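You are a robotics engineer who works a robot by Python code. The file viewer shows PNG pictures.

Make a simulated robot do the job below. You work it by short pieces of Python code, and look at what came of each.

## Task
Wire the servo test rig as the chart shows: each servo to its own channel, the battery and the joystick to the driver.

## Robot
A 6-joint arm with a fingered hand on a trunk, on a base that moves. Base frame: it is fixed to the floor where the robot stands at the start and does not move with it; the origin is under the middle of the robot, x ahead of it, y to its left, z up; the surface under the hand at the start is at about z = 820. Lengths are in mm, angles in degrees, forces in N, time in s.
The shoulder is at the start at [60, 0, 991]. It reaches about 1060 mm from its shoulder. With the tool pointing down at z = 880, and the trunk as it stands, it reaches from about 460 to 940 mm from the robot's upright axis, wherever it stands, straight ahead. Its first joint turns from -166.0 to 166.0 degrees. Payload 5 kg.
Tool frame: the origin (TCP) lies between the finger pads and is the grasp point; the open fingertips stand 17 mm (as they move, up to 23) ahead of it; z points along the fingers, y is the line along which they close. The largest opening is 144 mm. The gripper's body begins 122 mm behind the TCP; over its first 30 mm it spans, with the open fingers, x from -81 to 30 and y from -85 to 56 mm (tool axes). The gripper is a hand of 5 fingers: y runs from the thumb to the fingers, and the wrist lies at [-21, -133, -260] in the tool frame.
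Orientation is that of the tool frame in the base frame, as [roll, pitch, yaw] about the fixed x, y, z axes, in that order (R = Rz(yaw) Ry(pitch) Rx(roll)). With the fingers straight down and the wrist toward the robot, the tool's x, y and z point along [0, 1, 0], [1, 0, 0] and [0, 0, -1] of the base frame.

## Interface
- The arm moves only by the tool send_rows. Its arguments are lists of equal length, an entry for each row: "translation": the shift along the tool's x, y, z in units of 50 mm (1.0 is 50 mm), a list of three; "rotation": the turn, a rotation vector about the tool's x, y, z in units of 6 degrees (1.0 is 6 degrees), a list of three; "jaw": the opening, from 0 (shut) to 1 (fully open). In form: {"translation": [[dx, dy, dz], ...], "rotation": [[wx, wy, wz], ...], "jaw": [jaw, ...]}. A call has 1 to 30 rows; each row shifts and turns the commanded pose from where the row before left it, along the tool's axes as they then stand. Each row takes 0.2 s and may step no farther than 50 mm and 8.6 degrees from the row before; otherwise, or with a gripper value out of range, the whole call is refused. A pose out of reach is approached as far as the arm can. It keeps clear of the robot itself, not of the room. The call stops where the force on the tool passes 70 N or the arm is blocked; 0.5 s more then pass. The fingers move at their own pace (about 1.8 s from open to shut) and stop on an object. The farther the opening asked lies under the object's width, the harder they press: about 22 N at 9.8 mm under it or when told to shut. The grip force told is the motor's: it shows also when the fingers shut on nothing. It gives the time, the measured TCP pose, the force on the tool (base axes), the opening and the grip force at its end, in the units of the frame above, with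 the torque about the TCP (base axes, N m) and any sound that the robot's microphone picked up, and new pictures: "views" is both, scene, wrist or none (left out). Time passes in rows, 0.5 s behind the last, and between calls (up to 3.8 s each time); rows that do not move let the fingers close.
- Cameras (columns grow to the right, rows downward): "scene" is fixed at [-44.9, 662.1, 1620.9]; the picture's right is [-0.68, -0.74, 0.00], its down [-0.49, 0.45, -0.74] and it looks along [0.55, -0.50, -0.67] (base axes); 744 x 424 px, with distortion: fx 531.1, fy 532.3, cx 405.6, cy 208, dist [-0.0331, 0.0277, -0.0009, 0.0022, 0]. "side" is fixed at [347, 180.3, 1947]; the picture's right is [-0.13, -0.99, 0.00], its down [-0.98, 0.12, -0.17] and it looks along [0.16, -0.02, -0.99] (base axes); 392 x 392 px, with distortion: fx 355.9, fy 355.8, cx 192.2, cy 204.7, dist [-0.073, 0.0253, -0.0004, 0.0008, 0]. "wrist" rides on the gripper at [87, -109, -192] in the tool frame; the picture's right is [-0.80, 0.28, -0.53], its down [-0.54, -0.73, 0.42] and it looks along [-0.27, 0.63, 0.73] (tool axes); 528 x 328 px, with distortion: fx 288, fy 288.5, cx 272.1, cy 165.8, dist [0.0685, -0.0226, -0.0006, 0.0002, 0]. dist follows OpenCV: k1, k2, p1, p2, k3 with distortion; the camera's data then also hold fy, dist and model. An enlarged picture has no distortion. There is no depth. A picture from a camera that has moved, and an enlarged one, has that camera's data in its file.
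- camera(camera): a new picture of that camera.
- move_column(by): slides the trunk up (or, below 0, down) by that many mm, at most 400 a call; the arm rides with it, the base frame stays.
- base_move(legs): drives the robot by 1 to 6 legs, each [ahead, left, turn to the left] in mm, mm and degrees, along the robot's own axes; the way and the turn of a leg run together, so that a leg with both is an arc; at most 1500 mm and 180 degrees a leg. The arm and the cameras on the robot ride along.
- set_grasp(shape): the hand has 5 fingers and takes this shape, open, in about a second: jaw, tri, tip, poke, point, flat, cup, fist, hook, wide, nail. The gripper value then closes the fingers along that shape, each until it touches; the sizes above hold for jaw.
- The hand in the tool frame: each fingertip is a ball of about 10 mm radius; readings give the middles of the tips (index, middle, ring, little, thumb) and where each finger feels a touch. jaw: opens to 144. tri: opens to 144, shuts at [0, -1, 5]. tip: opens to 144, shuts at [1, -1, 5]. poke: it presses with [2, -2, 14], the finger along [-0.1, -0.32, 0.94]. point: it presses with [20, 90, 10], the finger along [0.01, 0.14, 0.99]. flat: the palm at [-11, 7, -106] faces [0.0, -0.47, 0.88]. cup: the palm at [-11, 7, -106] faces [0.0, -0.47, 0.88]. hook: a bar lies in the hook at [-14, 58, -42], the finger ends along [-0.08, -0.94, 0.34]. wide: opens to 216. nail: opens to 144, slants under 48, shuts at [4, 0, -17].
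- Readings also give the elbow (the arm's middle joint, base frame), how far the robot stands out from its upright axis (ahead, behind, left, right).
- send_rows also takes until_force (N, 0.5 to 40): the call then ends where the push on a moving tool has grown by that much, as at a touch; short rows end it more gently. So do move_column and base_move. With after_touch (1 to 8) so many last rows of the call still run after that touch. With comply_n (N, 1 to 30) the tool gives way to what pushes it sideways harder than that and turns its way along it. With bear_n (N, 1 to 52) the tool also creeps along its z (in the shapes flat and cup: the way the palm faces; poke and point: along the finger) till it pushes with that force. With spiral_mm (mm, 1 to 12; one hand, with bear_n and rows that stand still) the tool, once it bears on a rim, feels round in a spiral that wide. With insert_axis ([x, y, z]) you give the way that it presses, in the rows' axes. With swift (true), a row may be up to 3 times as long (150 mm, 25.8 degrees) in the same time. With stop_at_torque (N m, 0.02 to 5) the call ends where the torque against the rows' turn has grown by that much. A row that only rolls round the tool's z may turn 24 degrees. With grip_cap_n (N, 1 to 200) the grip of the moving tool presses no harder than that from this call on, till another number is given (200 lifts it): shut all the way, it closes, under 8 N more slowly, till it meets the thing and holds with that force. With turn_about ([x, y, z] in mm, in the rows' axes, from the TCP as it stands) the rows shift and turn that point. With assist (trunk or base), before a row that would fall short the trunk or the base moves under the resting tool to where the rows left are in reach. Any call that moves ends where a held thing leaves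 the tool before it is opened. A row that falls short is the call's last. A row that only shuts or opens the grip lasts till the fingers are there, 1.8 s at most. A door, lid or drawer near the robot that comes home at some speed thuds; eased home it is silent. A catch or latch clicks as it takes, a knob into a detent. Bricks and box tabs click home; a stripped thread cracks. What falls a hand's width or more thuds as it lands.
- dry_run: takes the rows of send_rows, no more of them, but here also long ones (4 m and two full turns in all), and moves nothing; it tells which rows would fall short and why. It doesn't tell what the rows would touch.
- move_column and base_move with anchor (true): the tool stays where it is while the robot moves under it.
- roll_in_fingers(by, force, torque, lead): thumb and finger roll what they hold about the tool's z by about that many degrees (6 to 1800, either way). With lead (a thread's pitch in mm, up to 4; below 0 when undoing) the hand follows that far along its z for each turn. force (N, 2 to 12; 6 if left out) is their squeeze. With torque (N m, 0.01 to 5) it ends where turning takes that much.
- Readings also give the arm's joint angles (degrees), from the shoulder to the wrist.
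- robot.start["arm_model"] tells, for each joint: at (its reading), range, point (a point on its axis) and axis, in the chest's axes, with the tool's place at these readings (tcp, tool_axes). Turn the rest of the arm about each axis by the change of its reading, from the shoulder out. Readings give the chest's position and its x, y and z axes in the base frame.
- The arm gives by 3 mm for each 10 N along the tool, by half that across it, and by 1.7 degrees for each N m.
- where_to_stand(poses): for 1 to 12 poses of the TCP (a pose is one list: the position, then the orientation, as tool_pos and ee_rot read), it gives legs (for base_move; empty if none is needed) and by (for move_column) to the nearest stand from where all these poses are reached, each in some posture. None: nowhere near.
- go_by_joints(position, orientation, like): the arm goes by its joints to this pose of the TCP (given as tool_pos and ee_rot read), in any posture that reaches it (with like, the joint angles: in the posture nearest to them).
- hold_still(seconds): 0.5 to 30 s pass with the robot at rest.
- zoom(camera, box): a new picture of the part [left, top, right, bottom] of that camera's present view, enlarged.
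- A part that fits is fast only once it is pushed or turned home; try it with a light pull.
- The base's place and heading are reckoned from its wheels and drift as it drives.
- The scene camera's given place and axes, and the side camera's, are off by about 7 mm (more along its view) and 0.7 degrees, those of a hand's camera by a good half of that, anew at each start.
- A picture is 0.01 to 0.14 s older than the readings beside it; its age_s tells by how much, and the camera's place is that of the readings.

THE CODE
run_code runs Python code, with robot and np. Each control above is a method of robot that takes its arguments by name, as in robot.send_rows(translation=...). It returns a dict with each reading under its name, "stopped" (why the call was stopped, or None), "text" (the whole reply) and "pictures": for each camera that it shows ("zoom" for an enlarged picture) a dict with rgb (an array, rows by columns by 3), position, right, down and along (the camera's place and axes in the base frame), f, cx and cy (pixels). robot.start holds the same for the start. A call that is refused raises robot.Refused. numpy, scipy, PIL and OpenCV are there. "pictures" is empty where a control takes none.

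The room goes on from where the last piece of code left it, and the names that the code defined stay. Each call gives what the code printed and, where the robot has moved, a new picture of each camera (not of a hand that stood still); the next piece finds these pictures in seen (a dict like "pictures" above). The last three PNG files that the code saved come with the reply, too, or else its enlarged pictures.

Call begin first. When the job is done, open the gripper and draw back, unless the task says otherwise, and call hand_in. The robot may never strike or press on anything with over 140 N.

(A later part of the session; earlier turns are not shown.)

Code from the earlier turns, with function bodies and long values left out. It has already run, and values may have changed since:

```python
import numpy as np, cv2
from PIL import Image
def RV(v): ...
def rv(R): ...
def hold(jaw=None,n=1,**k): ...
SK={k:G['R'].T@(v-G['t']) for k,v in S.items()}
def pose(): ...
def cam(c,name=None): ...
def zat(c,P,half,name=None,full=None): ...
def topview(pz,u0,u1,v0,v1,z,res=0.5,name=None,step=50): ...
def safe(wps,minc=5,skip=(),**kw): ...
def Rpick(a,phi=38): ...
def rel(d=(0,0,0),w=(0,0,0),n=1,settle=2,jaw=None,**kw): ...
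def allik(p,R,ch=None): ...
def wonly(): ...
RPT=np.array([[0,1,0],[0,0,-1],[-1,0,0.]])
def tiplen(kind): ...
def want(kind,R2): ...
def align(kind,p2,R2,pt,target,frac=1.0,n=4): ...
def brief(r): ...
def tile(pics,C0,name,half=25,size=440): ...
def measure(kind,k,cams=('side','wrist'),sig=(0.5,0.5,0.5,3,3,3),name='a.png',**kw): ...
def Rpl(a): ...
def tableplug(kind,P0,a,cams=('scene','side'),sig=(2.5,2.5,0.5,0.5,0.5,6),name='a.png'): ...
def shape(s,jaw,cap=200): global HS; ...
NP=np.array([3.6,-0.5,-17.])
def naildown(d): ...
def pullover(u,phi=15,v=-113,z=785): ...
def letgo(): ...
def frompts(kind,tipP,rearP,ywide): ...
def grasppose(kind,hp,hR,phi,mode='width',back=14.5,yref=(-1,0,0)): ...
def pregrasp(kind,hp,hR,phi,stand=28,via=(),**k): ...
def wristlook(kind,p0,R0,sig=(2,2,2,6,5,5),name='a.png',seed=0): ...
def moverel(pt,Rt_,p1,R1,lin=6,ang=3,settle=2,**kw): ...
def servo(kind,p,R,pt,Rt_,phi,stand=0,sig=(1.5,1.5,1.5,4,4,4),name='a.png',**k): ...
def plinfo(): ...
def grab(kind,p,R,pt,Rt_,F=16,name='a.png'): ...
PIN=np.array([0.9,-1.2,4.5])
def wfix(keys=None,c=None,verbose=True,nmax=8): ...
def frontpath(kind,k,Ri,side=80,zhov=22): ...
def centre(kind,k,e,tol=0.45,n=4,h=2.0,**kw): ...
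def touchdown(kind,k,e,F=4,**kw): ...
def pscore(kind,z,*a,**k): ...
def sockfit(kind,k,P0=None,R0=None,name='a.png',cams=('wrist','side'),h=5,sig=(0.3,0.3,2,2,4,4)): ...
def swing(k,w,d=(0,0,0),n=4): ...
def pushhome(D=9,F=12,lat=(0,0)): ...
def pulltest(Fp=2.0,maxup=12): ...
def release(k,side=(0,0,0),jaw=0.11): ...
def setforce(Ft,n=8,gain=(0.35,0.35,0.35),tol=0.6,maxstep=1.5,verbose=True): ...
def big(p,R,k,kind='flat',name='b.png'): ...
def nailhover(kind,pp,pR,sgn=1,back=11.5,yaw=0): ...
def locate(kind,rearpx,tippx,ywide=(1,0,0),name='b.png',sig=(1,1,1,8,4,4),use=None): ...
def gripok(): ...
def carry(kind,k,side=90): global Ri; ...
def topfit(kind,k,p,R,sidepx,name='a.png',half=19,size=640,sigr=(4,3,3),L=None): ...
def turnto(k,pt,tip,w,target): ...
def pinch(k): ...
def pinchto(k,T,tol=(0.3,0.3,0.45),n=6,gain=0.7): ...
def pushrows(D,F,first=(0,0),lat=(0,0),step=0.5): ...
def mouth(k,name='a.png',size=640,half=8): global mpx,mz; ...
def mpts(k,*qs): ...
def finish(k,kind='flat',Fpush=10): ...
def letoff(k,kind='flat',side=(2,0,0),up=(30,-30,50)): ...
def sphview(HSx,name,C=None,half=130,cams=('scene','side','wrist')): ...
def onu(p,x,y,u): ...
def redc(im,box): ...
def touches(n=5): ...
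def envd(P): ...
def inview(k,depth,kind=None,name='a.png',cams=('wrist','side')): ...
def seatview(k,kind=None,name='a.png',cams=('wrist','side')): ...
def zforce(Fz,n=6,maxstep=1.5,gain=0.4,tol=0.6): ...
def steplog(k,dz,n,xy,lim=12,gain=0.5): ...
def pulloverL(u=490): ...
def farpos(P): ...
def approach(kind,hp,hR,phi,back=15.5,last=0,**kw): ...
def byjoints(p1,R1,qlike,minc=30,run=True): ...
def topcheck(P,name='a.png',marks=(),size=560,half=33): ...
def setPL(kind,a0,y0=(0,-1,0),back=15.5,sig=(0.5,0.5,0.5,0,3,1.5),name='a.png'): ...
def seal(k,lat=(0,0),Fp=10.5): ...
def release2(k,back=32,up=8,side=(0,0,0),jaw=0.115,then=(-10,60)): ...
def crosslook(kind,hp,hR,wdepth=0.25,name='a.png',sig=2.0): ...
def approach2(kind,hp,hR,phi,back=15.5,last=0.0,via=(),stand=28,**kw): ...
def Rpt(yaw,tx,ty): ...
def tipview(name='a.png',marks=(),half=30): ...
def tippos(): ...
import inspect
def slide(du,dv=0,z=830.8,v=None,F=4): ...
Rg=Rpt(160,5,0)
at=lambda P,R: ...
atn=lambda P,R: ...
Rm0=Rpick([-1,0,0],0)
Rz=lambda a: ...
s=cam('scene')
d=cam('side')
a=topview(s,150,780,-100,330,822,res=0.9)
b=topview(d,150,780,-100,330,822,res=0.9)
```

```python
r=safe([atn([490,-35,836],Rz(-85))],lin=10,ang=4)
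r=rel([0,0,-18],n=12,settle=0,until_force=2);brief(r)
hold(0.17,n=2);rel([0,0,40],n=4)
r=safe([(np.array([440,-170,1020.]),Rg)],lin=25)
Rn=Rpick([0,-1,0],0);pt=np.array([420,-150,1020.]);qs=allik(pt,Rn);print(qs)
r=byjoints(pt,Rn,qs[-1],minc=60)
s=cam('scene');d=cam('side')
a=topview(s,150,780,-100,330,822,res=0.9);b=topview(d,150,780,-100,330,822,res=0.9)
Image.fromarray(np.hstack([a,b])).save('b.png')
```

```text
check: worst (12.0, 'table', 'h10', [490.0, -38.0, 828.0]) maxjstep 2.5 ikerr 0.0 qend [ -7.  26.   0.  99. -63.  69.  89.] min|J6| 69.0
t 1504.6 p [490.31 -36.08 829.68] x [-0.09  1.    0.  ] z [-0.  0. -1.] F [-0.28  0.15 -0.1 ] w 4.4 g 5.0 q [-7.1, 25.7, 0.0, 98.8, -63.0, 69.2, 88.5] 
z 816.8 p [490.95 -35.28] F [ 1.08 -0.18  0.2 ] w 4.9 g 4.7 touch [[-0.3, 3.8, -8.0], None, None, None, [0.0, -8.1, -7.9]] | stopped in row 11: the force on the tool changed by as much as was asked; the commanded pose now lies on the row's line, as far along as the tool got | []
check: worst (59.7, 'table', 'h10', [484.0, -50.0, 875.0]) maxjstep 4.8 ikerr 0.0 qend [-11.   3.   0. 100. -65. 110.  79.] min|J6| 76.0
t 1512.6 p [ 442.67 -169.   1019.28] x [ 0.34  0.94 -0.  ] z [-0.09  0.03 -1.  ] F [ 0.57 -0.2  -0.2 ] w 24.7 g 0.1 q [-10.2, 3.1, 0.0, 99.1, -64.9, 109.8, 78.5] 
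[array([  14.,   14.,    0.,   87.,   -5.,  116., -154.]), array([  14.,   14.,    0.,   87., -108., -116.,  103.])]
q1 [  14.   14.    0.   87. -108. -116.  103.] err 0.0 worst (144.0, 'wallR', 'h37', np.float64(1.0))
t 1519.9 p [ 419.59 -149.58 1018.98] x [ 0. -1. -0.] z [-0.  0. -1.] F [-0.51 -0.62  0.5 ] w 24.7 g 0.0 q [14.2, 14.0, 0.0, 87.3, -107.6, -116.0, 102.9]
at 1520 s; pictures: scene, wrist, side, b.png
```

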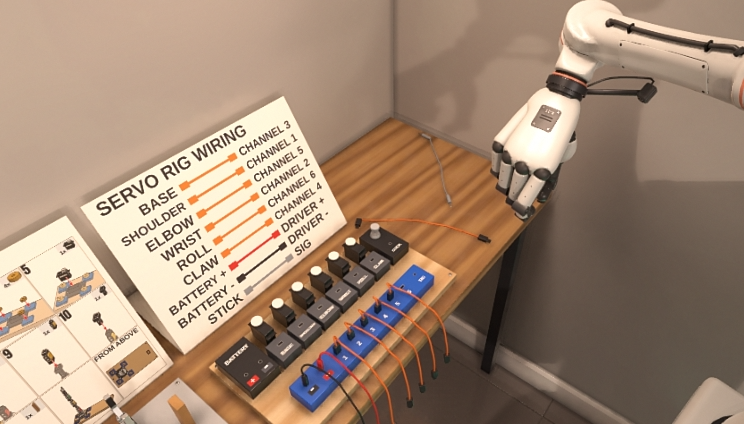

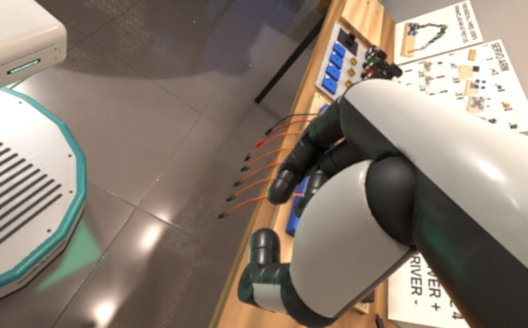

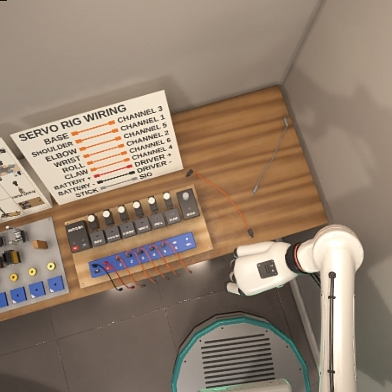

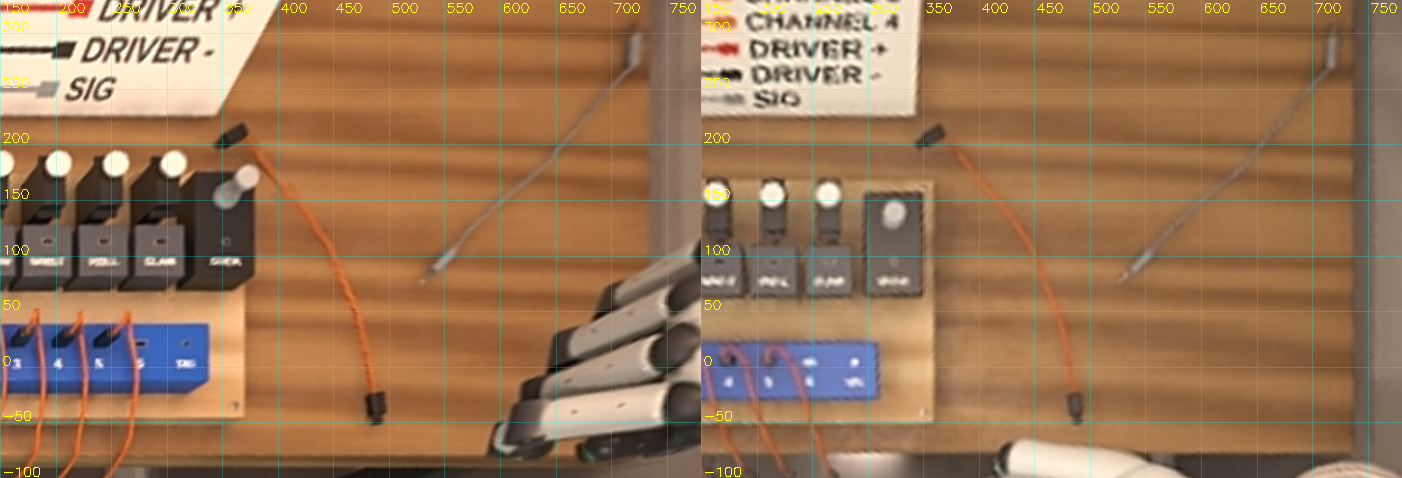

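```python
op,oR=tableplug('flat',(486.5,-44),(0.05,-1),name='b.png');op[2]=822.8
hold(0.16,n=2,grip_cap_n=200)
safe([(np.array([480,-50,900.]),Rn)],lin=25)
d=nailhover('flat',op,oR,sgn=1,back=11.5)
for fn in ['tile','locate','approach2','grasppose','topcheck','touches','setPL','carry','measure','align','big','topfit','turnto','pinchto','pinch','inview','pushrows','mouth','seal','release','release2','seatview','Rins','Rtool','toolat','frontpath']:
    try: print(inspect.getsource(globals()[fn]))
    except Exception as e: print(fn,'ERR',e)
```

```text
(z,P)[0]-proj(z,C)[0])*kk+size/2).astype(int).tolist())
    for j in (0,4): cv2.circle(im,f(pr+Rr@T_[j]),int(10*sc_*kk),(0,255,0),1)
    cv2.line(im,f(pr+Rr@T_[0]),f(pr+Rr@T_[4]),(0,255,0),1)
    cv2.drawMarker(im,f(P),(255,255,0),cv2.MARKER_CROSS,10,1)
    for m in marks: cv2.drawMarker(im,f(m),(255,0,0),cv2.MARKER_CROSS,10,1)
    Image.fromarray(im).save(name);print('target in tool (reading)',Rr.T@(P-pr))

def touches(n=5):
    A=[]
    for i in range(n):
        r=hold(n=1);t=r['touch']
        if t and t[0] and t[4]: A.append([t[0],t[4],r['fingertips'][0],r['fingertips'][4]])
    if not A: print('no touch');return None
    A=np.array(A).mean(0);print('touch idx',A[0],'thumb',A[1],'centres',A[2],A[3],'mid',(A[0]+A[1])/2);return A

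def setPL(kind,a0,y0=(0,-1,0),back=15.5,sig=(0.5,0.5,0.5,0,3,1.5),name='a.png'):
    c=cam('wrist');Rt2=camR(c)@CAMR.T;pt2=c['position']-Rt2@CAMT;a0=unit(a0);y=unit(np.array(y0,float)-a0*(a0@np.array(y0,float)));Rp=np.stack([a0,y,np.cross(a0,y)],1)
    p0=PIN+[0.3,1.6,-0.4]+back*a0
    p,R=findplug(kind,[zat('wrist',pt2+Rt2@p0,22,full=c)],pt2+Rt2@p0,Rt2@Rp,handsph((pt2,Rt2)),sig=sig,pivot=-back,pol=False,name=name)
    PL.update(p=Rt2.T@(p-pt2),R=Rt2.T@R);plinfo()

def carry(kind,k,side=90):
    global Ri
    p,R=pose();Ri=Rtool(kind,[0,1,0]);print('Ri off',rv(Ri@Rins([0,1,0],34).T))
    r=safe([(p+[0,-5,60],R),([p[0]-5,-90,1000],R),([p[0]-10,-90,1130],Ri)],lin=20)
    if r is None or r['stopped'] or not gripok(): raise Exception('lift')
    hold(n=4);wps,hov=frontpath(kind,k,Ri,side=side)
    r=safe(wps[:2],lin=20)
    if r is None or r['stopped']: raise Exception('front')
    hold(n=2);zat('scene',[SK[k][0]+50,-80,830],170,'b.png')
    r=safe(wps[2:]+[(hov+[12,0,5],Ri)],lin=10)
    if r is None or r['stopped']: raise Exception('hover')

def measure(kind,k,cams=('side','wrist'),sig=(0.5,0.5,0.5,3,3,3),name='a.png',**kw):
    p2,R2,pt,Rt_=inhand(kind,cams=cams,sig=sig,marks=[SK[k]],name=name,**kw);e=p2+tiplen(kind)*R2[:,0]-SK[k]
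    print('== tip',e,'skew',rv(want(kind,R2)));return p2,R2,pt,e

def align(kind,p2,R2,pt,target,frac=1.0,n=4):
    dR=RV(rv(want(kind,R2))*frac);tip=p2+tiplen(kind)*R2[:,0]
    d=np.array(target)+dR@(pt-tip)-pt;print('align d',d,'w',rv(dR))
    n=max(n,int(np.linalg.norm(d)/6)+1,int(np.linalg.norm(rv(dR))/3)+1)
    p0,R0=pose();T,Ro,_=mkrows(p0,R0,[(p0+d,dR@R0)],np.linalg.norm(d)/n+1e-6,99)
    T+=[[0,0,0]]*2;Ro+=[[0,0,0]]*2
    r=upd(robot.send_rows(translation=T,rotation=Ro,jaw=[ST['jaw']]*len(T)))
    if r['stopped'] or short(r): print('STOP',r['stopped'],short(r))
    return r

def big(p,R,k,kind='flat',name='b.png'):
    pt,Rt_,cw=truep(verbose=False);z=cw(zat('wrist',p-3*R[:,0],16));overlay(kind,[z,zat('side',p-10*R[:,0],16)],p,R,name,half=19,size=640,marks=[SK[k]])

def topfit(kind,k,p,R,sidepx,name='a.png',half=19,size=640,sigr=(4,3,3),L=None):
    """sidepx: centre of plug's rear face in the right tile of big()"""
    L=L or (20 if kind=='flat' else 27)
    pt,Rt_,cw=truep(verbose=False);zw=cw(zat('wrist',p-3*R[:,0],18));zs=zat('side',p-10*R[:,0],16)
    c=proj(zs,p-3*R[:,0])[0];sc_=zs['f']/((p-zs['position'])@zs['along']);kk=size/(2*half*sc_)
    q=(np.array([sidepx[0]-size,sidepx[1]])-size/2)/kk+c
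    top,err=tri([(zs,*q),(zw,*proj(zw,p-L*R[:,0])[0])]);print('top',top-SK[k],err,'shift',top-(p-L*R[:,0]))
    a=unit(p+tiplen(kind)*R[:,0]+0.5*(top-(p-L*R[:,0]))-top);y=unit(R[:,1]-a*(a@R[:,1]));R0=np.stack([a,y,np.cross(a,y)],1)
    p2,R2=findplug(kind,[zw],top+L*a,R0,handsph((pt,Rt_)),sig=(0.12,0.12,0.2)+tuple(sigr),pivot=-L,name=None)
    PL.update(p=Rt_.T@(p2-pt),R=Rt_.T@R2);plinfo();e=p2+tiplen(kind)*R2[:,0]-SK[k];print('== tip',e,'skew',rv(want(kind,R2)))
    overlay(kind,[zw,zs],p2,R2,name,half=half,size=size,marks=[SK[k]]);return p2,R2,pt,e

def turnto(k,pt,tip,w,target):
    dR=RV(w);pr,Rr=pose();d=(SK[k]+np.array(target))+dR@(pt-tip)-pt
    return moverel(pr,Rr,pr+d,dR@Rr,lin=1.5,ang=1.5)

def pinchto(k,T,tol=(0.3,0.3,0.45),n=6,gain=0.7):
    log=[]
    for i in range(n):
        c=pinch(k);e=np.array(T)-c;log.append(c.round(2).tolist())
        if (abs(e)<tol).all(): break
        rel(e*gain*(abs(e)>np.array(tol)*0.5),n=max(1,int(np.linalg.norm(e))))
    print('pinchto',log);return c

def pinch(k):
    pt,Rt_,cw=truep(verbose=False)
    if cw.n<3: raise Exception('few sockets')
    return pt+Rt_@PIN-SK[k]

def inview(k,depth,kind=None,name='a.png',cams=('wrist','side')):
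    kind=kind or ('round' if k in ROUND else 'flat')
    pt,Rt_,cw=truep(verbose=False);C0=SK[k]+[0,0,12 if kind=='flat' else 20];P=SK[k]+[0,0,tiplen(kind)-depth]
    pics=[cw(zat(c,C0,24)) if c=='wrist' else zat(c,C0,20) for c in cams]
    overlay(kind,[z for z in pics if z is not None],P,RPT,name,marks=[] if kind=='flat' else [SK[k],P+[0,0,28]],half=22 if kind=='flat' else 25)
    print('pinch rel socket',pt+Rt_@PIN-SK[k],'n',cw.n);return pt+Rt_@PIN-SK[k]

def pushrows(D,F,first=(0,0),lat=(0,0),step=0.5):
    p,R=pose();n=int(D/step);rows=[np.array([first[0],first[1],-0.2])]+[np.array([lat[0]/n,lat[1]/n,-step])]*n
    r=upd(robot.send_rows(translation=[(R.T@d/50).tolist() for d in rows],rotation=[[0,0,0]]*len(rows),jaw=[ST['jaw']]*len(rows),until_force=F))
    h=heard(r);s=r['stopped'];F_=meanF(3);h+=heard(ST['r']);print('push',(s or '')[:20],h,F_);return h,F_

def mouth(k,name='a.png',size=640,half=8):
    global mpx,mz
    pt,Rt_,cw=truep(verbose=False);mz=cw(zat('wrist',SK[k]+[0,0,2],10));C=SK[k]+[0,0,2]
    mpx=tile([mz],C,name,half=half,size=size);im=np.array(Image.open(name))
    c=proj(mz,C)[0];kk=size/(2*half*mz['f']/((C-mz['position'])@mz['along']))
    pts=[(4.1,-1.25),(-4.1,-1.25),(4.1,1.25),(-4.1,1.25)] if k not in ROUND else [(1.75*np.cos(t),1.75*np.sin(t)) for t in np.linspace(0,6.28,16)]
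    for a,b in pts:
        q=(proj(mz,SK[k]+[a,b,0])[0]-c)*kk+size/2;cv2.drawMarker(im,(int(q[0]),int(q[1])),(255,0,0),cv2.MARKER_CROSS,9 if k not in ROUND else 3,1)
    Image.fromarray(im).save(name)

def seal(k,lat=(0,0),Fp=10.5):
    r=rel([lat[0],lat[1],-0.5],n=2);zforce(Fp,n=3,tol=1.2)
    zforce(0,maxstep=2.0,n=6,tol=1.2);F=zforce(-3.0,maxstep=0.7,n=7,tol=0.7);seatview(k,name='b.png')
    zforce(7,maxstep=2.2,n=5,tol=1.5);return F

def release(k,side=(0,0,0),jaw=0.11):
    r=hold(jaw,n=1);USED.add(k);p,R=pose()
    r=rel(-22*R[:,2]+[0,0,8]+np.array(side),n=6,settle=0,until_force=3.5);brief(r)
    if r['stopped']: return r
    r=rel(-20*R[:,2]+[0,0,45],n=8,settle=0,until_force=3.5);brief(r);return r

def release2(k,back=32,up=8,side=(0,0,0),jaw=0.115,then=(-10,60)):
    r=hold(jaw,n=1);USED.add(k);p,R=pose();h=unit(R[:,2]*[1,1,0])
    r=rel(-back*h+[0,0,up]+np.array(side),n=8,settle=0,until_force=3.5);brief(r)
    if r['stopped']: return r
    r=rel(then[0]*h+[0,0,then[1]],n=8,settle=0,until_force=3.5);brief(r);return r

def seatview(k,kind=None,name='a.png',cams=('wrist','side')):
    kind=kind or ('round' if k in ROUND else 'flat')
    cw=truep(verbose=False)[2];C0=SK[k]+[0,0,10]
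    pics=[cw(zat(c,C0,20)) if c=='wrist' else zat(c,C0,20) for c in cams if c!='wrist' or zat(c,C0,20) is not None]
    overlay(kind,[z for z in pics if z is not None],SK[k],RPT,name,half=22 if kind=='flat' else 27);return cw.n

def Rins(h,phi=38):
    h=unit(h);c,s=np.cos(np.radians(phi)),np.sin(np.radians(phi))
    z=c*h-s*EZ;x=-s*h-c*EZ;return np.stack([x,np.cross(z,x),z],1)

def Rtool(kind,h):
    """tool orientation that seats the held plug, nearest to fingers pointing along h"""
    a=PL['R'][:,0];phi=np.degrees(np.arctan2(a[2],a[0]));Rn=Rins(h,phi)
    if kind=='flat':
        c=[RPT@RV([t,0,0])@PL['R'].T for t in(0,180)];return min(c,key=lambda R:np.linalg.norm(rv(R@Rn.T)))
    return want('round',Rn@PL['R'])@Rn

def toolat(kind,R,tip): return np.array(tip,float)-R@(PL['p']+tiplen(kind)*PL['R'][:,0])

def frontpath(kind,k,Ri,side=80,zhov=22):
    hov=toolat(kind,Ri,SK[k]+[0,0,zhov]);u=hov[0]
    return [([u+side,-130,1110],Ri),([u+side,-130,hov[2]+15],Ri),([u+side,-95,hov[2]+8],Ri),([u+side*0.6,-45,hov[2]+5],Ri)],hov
at 1524 s; pictures: scene, wrist, side, b.png, a.png
```

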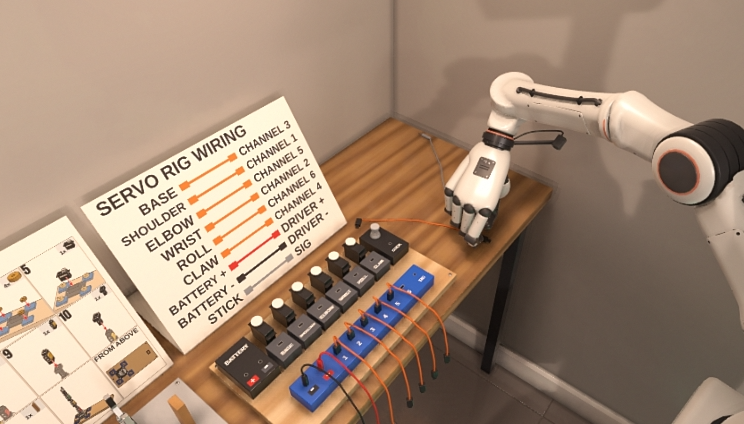

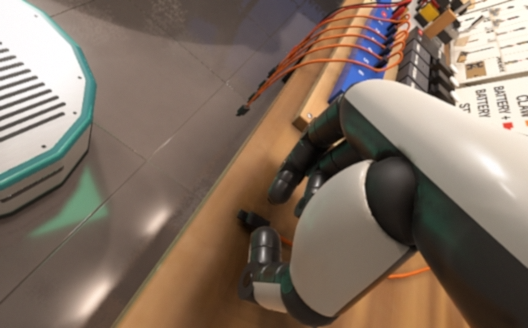

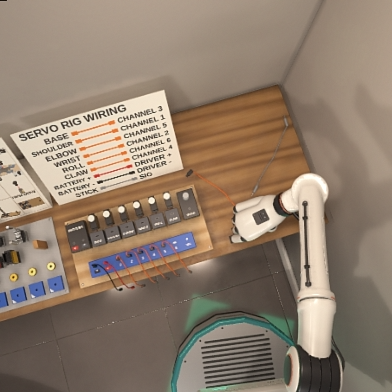

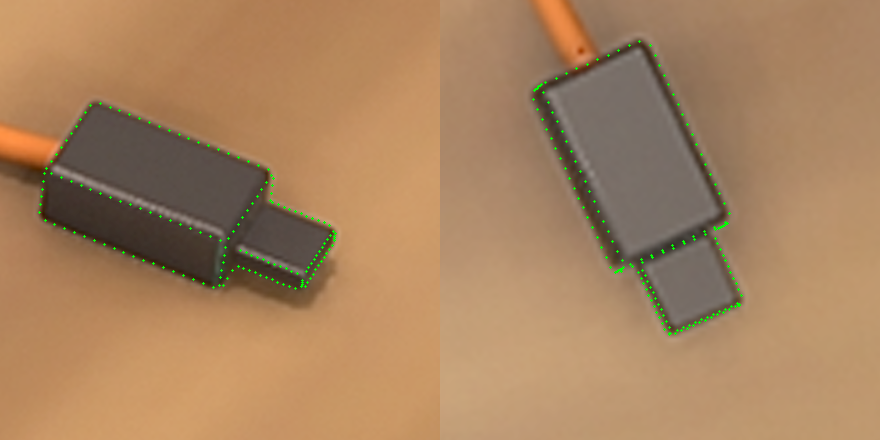

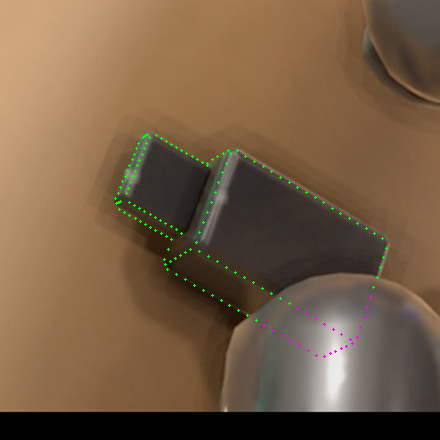

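```python
print(d,PIN,NP,RPT)
naildown(d)
if gripok():
    r=pullover(485);print(gripok())
```

```text
[  0.79  -0.49 -11.78] [ 0.9 -1.2  4.5] [  3.6  -0.5 -17. ] [[ 0.  1.  0.]
 [ 0.  0. -1.]
 [-1.  0.  0.]]
z 811.9 p [487.38 -29.4 ] F [-0.51 -0.02  0.8 ] w 24.3 g 0.0 touch [[9.2, 16.4, -5.7], None, None, None, None] | stopped in row 8: the force on the tool changed by as much as was asked; the commanded pose now lies on the row's line, as far along as the tool got | []
z 811.6 p [487.35 -29.6 ] F [ 0.59 -0.1   2.7 ] w 6.7 g 4.9 touch [[3.9, 5.1, -12.3], None, None, None, [4.2, -7.2, -13.5]] | None | ['mean force: [-0.04, -0.1, 2.17]']
z 826.2 p [487.22 -29.17] F [-0.51 -0.02  0.1 ] w 6.0 g 4.9 touch [[4.2, 5.3, -11.5], None, None, None, [3.1, -6.7, -13.4]] | None | ['mean force: [-0.37, -0.03, 0.12]']
check: worst (12.2, 'table', 'h10', [486.0, -48.0, 828.0]) maxjstep 10.1 ikerr 0.0 qend [ 37.  35.   0. 129. -60. -92. -37.] min|J6| 71.0
t 1535.7 p [ 484.83 -104.43  784.58] x [-0.   -0.26 -0.97] z [-0.01  0.97 -0.26] F [-0.02 -0.71  0.1 ] w 5.8 g 5.0 q [36.7, 34.9, 0.0, 128.7, -60.7, -92.0, -36.7] 
True
at 1536 s; pictures: scene, wrist, side
```

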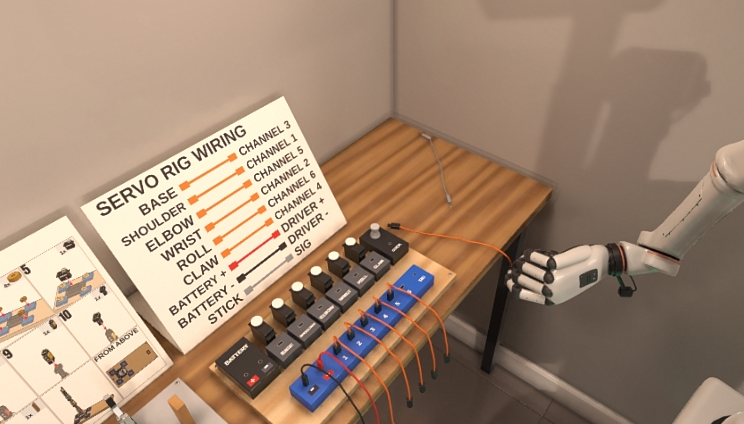

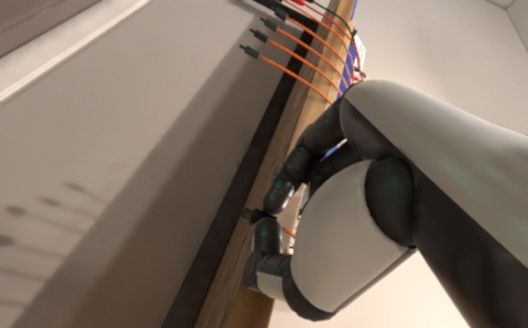

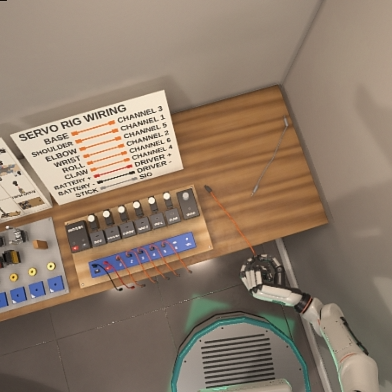

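```python
letgo()
C=np.array([485,-110,775.]);pics=[zat(c,C,45) for c in('scene','side','wrist')];pxf=tile(pics,C,'a.png',half=45)
```

```text
at 1544 s; pictures: scene, wrist, side, a.png
```

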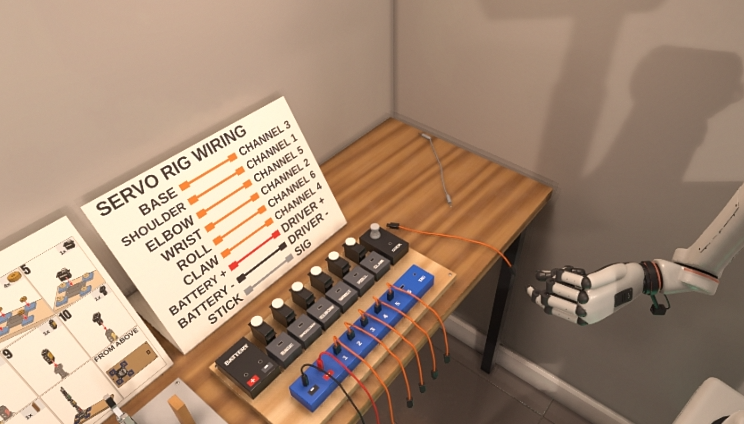

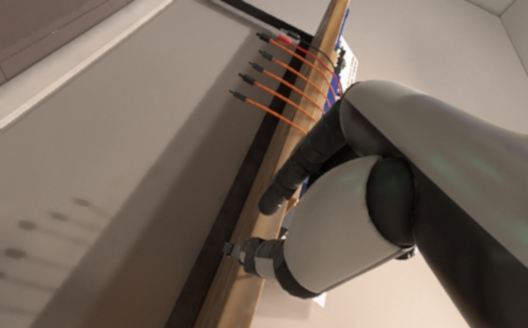

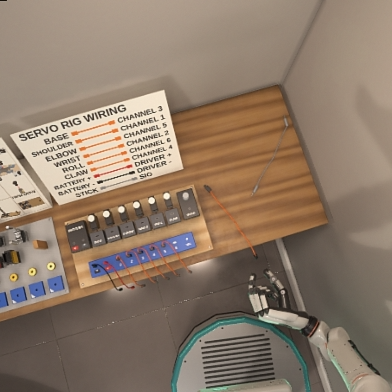

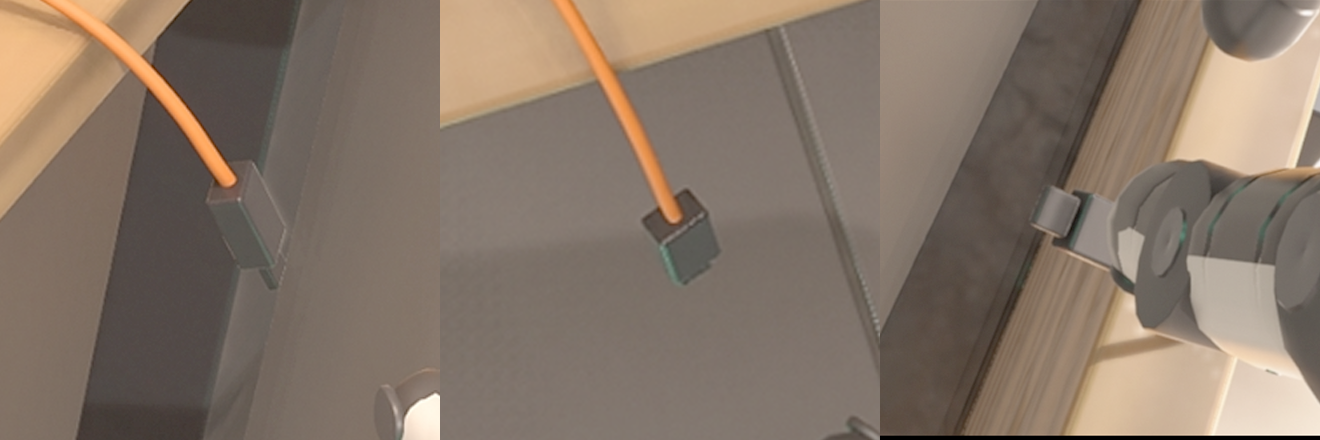

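```python
hp,hR=locate('flat',[(229,183),(673,216)],[(279,268),(1041,206)],ywide=(0.95,0.3,0))
```

```text
(array([ 486.11, -109.74,  785.21]), [0.03, 0.03]) (array([ 491.78, -122.06,  762.38]), [0.05, 0.05]) 26.5461785016747
plug [ 489.17 -118.69  768.48] d [-0.95 -0.25 -0.61] hand off [-1.05 -0.71 -0.95] score 0.26 axis [ 0.16 -0.48 -0.86] wide [0.96 0.27 0.03]
at 1544 s; pictures: b.png
```

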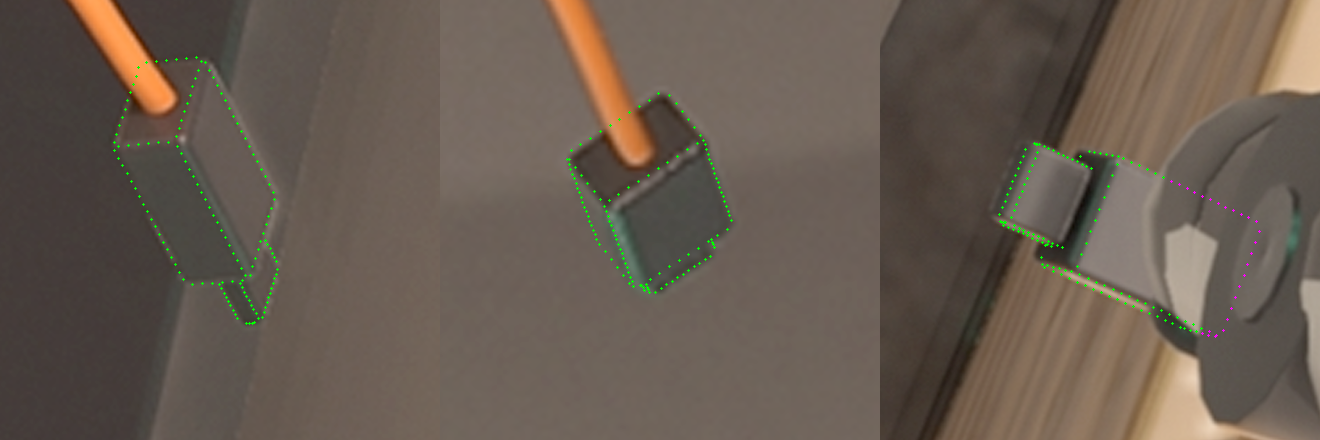

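```python
pt,Rt_=approach2('flat',hp,hR,35)
```

```text
grasp clearance [(16.4, 'table', 'h8'), (64.6, 'wallR', 'h37')]
check: worst (25.4, 'table', 'h8', [488.0, -124.0, 812.0]) maxjstep 9.6 ikerr 0.0 qend [  24.   26.    0.  103. -113.  -87.   36.] min|J6| 79.0
t 1546.9 p [ 491.41 -123.09  813.08] x [ 0.26 -0.87 -0.42] z [-0.09  0.41 -0.91] F [-0.82  1.15  0.3 ] w 23.7 g 0.0 q [24.7, 25.9, 0.0, 103.1, -113.1, -87.0, 36.1] 
plug [ 488.14 -117.98  766.57] d [-1.03  0.71 -1.9 ] hand off [0. 0. 0.] score 0.5 axis [ 0.17 -0.48 -0.86] wide [0.96 0.26 0.04]
   to go [ 0.72  2.33 16.73]
plug [ 489.32 -118.12  767.39] d [ 0.15  0.57 -1.09] hand off [0. 0. 0.] score 0.52 axis [ 0.17 -0.48 -0.86] wide [0.96 0.26 0.05]
   to go [ 0.02 -0.74 13.29]
plug [ 489.97 -118.63  767.19] d [ 0.8   0.06 -1.28] hand off [0. 0. 0.] score 0.58 axis [ 0.17 -0.48 -0.86] wide [0.96 0.26 0.05]
   to go [-0.4   0.46 -0.17]
plug [ 489.9  -118.57  767.12] d [ 0.73  0.12 -1.36] hand off [0. 0. 0.] score 0.59 axis [ 0.17 -0.48 -0.86] wide [0.97 0.26 0.05]
== residual [-0.41  0.47 -0.14] [ 0.26 -0.21 -0.21]
target in tool (reading) [-0.49  1.35  4.71]
at 1549 s; pictures: scene, wrist, side, c.png, a.png
```

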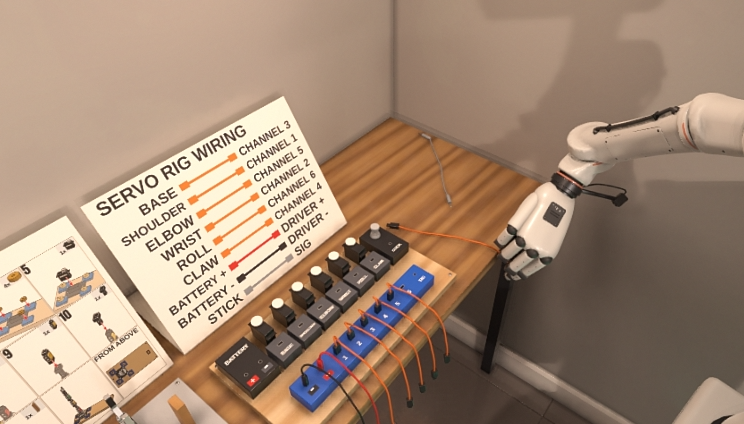

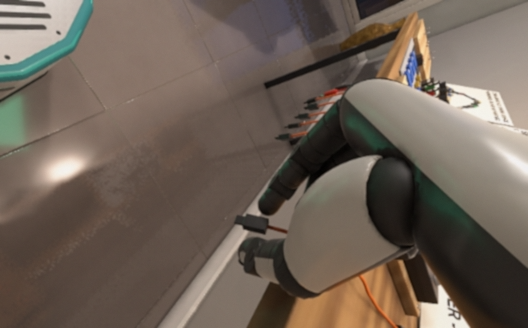

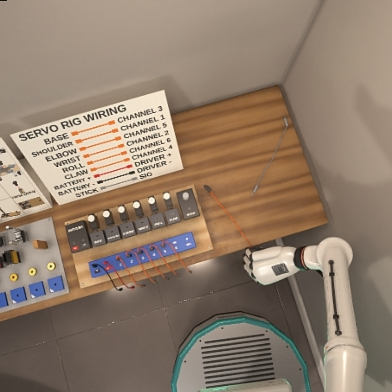

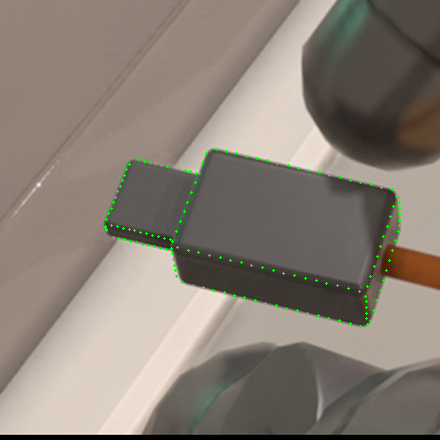

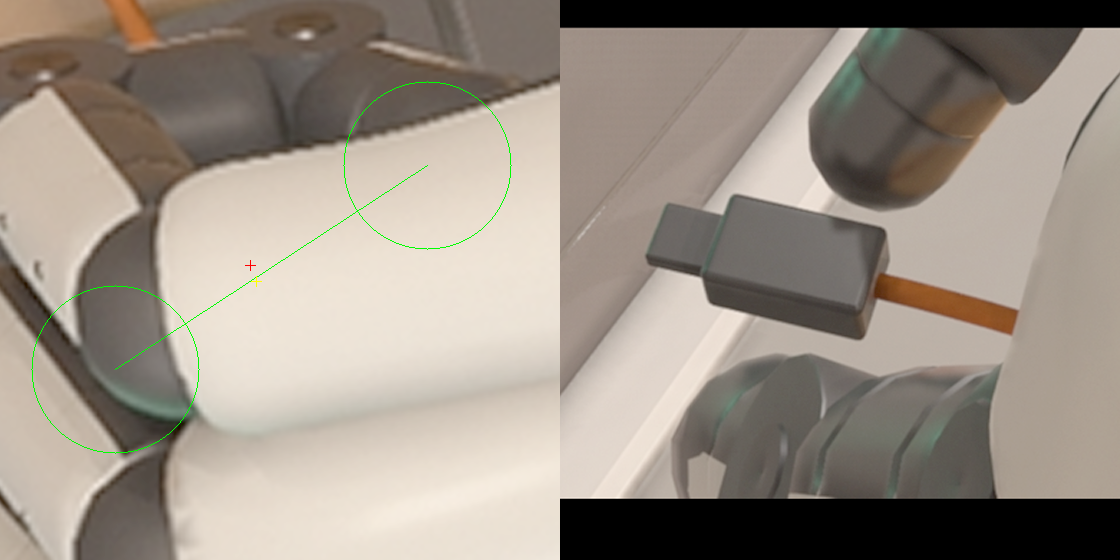

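```python
def closeon(kind,hR,Rt_,cap=16):
    a0=Rt_.T@hR[:,0]
    r=hold(0.0,n=4,grip_cap_n=5);brief(r);r=hold(0.0,n=3,grip_cap_n=cap);brief(r);touches()
    setPL(kind,a0+[0,-0.09,0])
closeon('flat',hR,Rt_)
```

```text
z 786.0 p [ 488.71 -113.3 ] F [ 0.23  0.16 -0.6 ] w 5.8 g 5.3 touch [[1.1, 6.0, 6.1], None, None, None, [-0.1, -5.6, 4.7]] | None | ['mean force: [0.01, 0.16, 0.05]']
z 786.0 p [ 488.71 -113.3 ] F [ 0.59  0.51 -0.3 ] w 5.7 g 16.0 touch [[0.8, 7.8, 5.5], None, None, None, [-0.7, -5.3, 5.2]] | None | ['mean force: [0.08, -0.1, 0.1]']
touch idx [1.5  6.84 5.96] thumb [-0.06 -4.84  5.  ] centres [ 0.9 13.4  5.7] [  0.5 -13.9   3.6] mid [0.72 1.   5.48]
plug [ 490.56 -118.03  766.4 ] d [-0.98  0.31  0.06] hand off [0. 0. 0.] score 0.44 axis [ 0.24 -0.44 -0.87] wide [0.94 0.31 0.1 ]
in tool [13.26 -0.21 13.16] axis [ 0.8  -0.09  0.59] phi 36.3 wide [-0.07 -1.   -0.05] pinch in plug [-14.94   2.36  -0.33]
at 1553 s; pictures: scene, wrist, side, a.png
```

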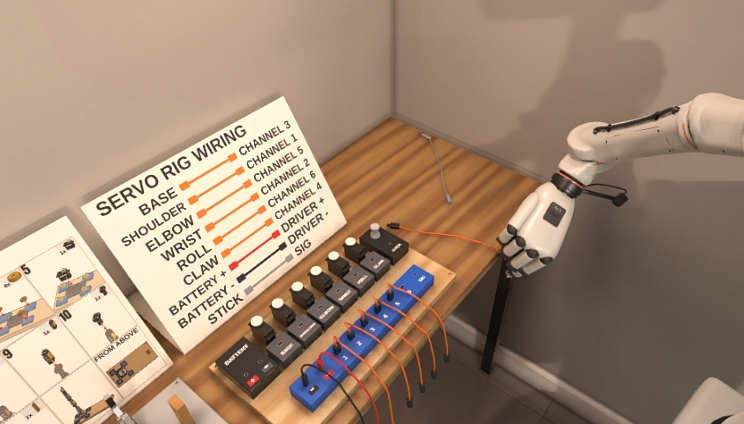

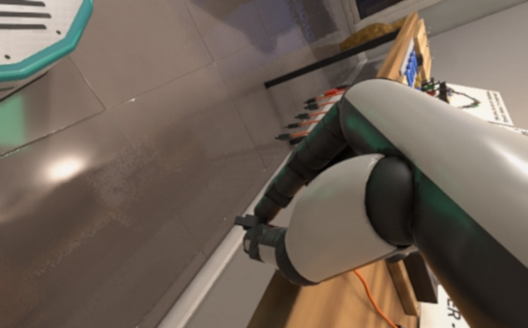

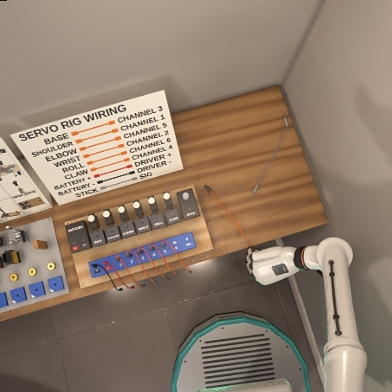

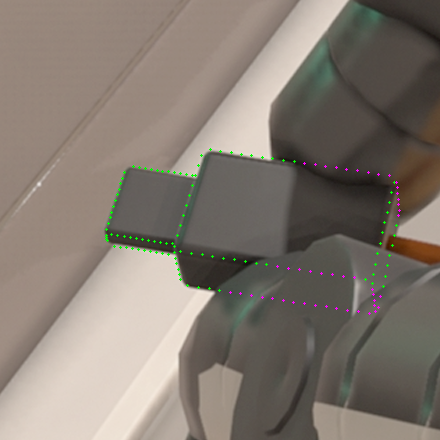

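```python
carry('flat','6')
p2,R2,pt,e=measure('flat','6',cams=('wrist',),sig=(0.3,0.3,0.3,2,2,2))
```

```text
Ri off [-2.29  5.25  0.  ]
check: worst (16.2, 'table', 'h8', [489.0, -115.0, 806.0]) maxjstep 3.9 ikerr 0.0 qend [ 31.  -2.   0. 105. -84. -97.  47.] min|J6| 87.0
t 1557.5 p [ 478.44  -88.84 1129.98] x [-0.08 -0.59 -0.8 ] z [-0.05  0.81 -0.59] F [-0.02 -0.1  -0.5 ] w 5.8 g 16.5 q [31.3, -1.5, 0.0, 104.6, -83.9, -96.5, 47.2] 
check: worst (93.9, 'wallR', 'h37', [455.0, -96.0, 1127.0]) maxjstep 4.8 ikerr 0.0 qend [ 18.  -5.   0. 140. -77. -71.   9.] min|J6| 71.0
t 1564.7 p [ 340.91 -132.62  928.08] x [-0.07 -0.59 -0.8 ] z [-0.05  0.81 -0.59] F [ 0.44 -0.38 -0.2 ] w 5.8 g 15.8 q [17.8, -5.7, 0.0, 139.9, -77.0, -71.2, 9.2] 
check: worst (29.8, 'plug5', 'h0', [263.0, -3.0, 916.0]) maxjstep 3.2 ikerr 0.0 qend [  0.  10.   0. 124. -70. -56.   5.] min|J6| 56.0
t 1570.6 p [262.36   2.58 911.78] x [-0.07 -0.59 -0.8 ] z [-0.05  0.81 -0.59] F [-0.25  0.35  0.1 ] w 5.2 g 16.3 q [0.2, 11.2, 0.0, 122.8, -69.8, -56.0, 4.8] 
wfix ['SIG', '6', 'CLAW', 'ELBOW', 'B-'] of 10 [-0.02 -0.79  2.93 -0.   -0.04 -0.07]
true [262.28   3.49 912.38] minus reading [-0.09  0.91  0.61] [-0.18 -0.18 -0.13]
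plug [261.13   5.89 893.57] d [ 0.26 -0.31 -0.38] hand off [-0.02  0.09  0.14] score 0.35 axis [ 0.01 -0.04 -1.  ] wide [ 1.   -0.05  0.01]
in tool [13.9  -0.54 13.13] axis [ 0.82 -0.1   0.56] phi 34.3 wide [-0.05 -0.99 -0.1 ] w 5.2 g 16.3
== tip [11.62  5.54 23.35] skew [2.12 0.68 3.14]
at 1571 s; pictures: scene, wrist, side, b.png, a.png
```

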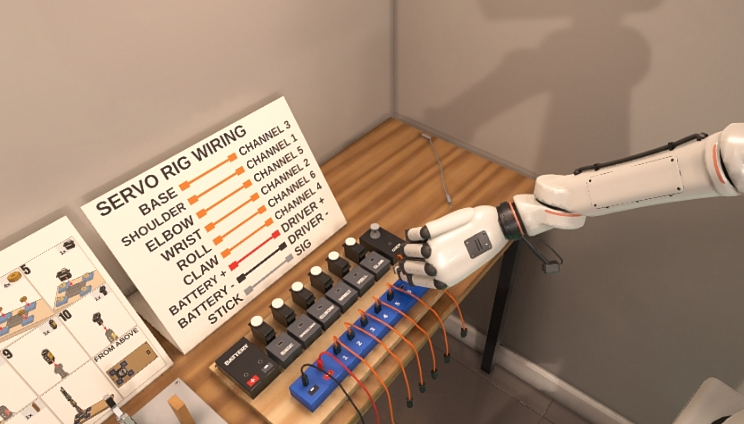

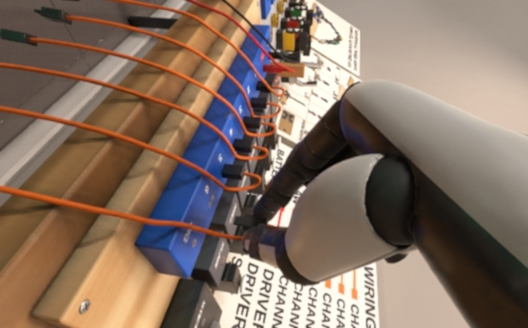

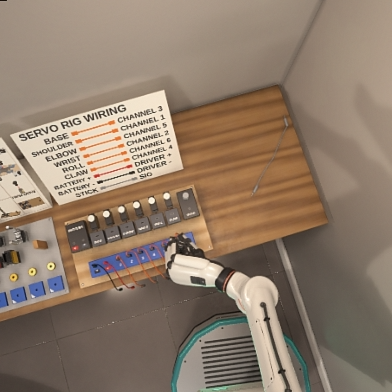

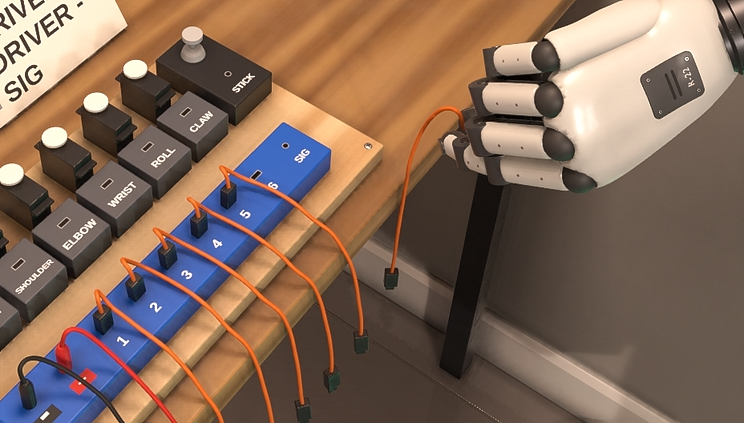

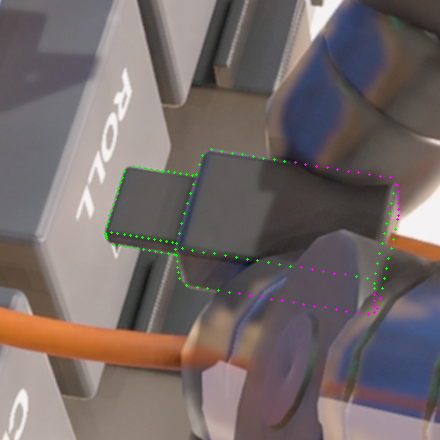

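```python
k='6'
align('flat',p2,R2,pt,SK[k]+[0,0,4])
p2,R2,pt,e=measure('flat',k,cams=('wrist',),sig=(0.3,0.3,0.3,2,2,2))
big(p2,R2,k)
```

```text
align d [-11.17  -6.46 -19.45] w [2.12 0.68 3.14]
wfix ['SIG', '6', 'CLAW'] of 6 [-0.87 -1.08  0.73 -0.02 -0.27 -0.07]
true [250.79  -3.58 893.3 ] minus reading [-0.89  1.86  0.02] [-0.28 -0.28 -0.14]
plug [248.98  -0.46 874.69] d [-0.27  0.26  0.23] hand off [-0.18 -0.    0.1 ] score 0.39 axis [ 0.    0.01 -1.  ] wide [1.   0.02 0.  ]
in tool [13.65 -0.44 13.28] axis [ 0.81 -0.11  0.57] phi 35.0 wide [-0.07 -0.99 -0.08] w 5.2 g 16.2
== tip [-0.59 -0.45  4.46] skew [-0.49  0.23 -1.32]
at 1573 s; pictures: scene, wrist, side, a.png, b.png
```

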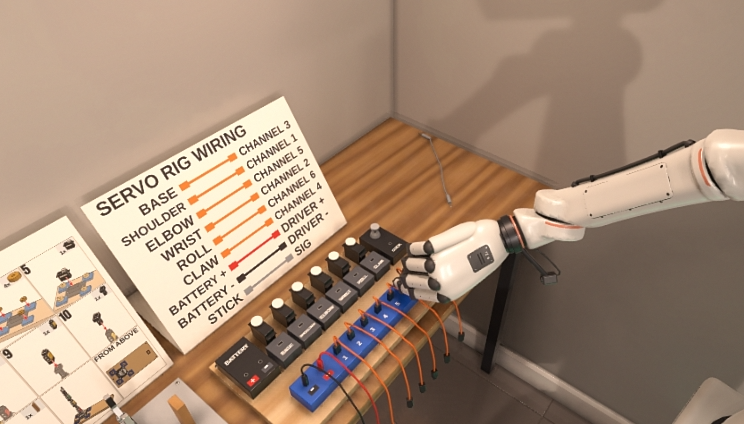

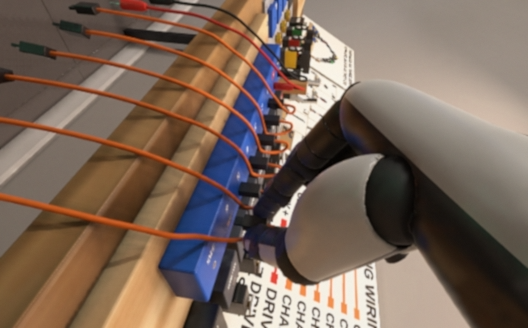

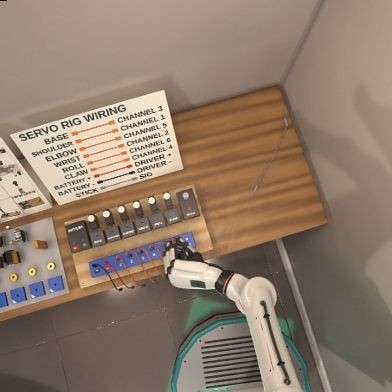

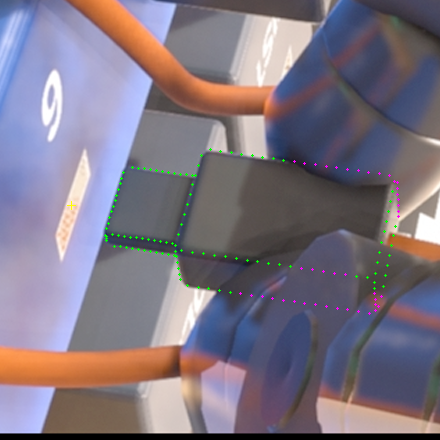

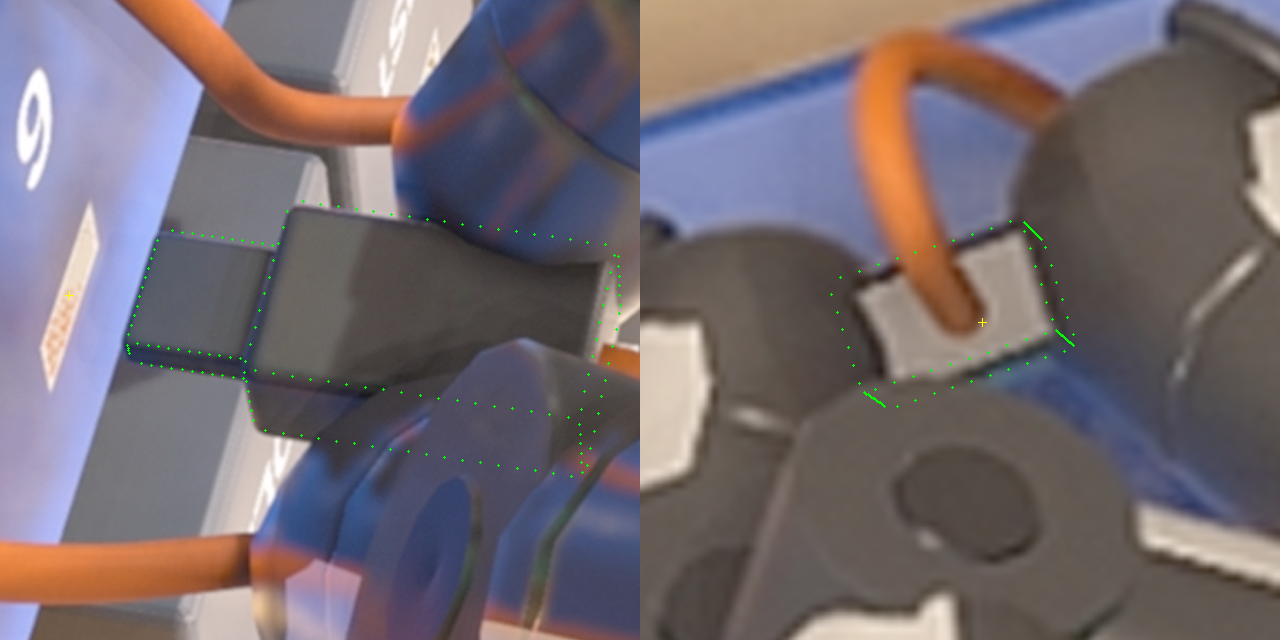

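```python
p2,R2,pt,e=topfit('flat',k,p2,R2,(955,309),L=20)
w=rv(want('flat',R2));w[2]=-2.4
tip=p2+tiplen('flat')*R2[:,0]
off=RV(w)@(pt+pose()[1]@PIN-tip);print('off',off,'w',w)
turnto(k,pt,tip,w,[0,0,2.0])
pinchto(k,off+[0,0,1]);inview(k,-1,name='b.png');mouth(k,'c.png')
```

```text
top [-0.19 -1.17 32.34] [0.18, 0.18] shift [ 0.51 -0.48  0.08]
plug [249.49  -0.95 874.79] d [ 0.19 -0.18  0.03] hand off [0. 0. 0.] score 0.33 axis [ 0.    0.01 -1.  ] wide [0.99 0.11 0.  ]
in tool [13.74 -0.73 12.73] axis [ 0.81 -0.11  0.57] phi 35.0 wide [-0.12 -0.99 -0.01] pinch in plug [-15.1    2.11  -0.49]
== tip [-0.08 -0.94  4.57] skew [-0.44  0.23 -6.03]
off [ 2.06  0.64 22.91] w [-0.44  0.23 -2.4 ]
Traceback (most recent call last):
  File "code259", line 6, in <module>
    pinchto(k,off+[0,0,1]);inview(k,-1,name='b.png');mouth(k,'c.png')
    ~~~~~~~^^^^^^^^^^^^^^^
  File "code146", line 8, in pinchto
    c=pinch(k);e=np.array(T)-c;log.append(c.round(2).tolist())
  File "code146", line 3, in pinch
    if cw.n<3: raise Exception('few sockets')
               ^^^^^^^^^^^^^^^^^^^^^^^^^^^^^^
Exception: few sockets
at 1575 s; pictures: scene, wrist, side, a.png
```

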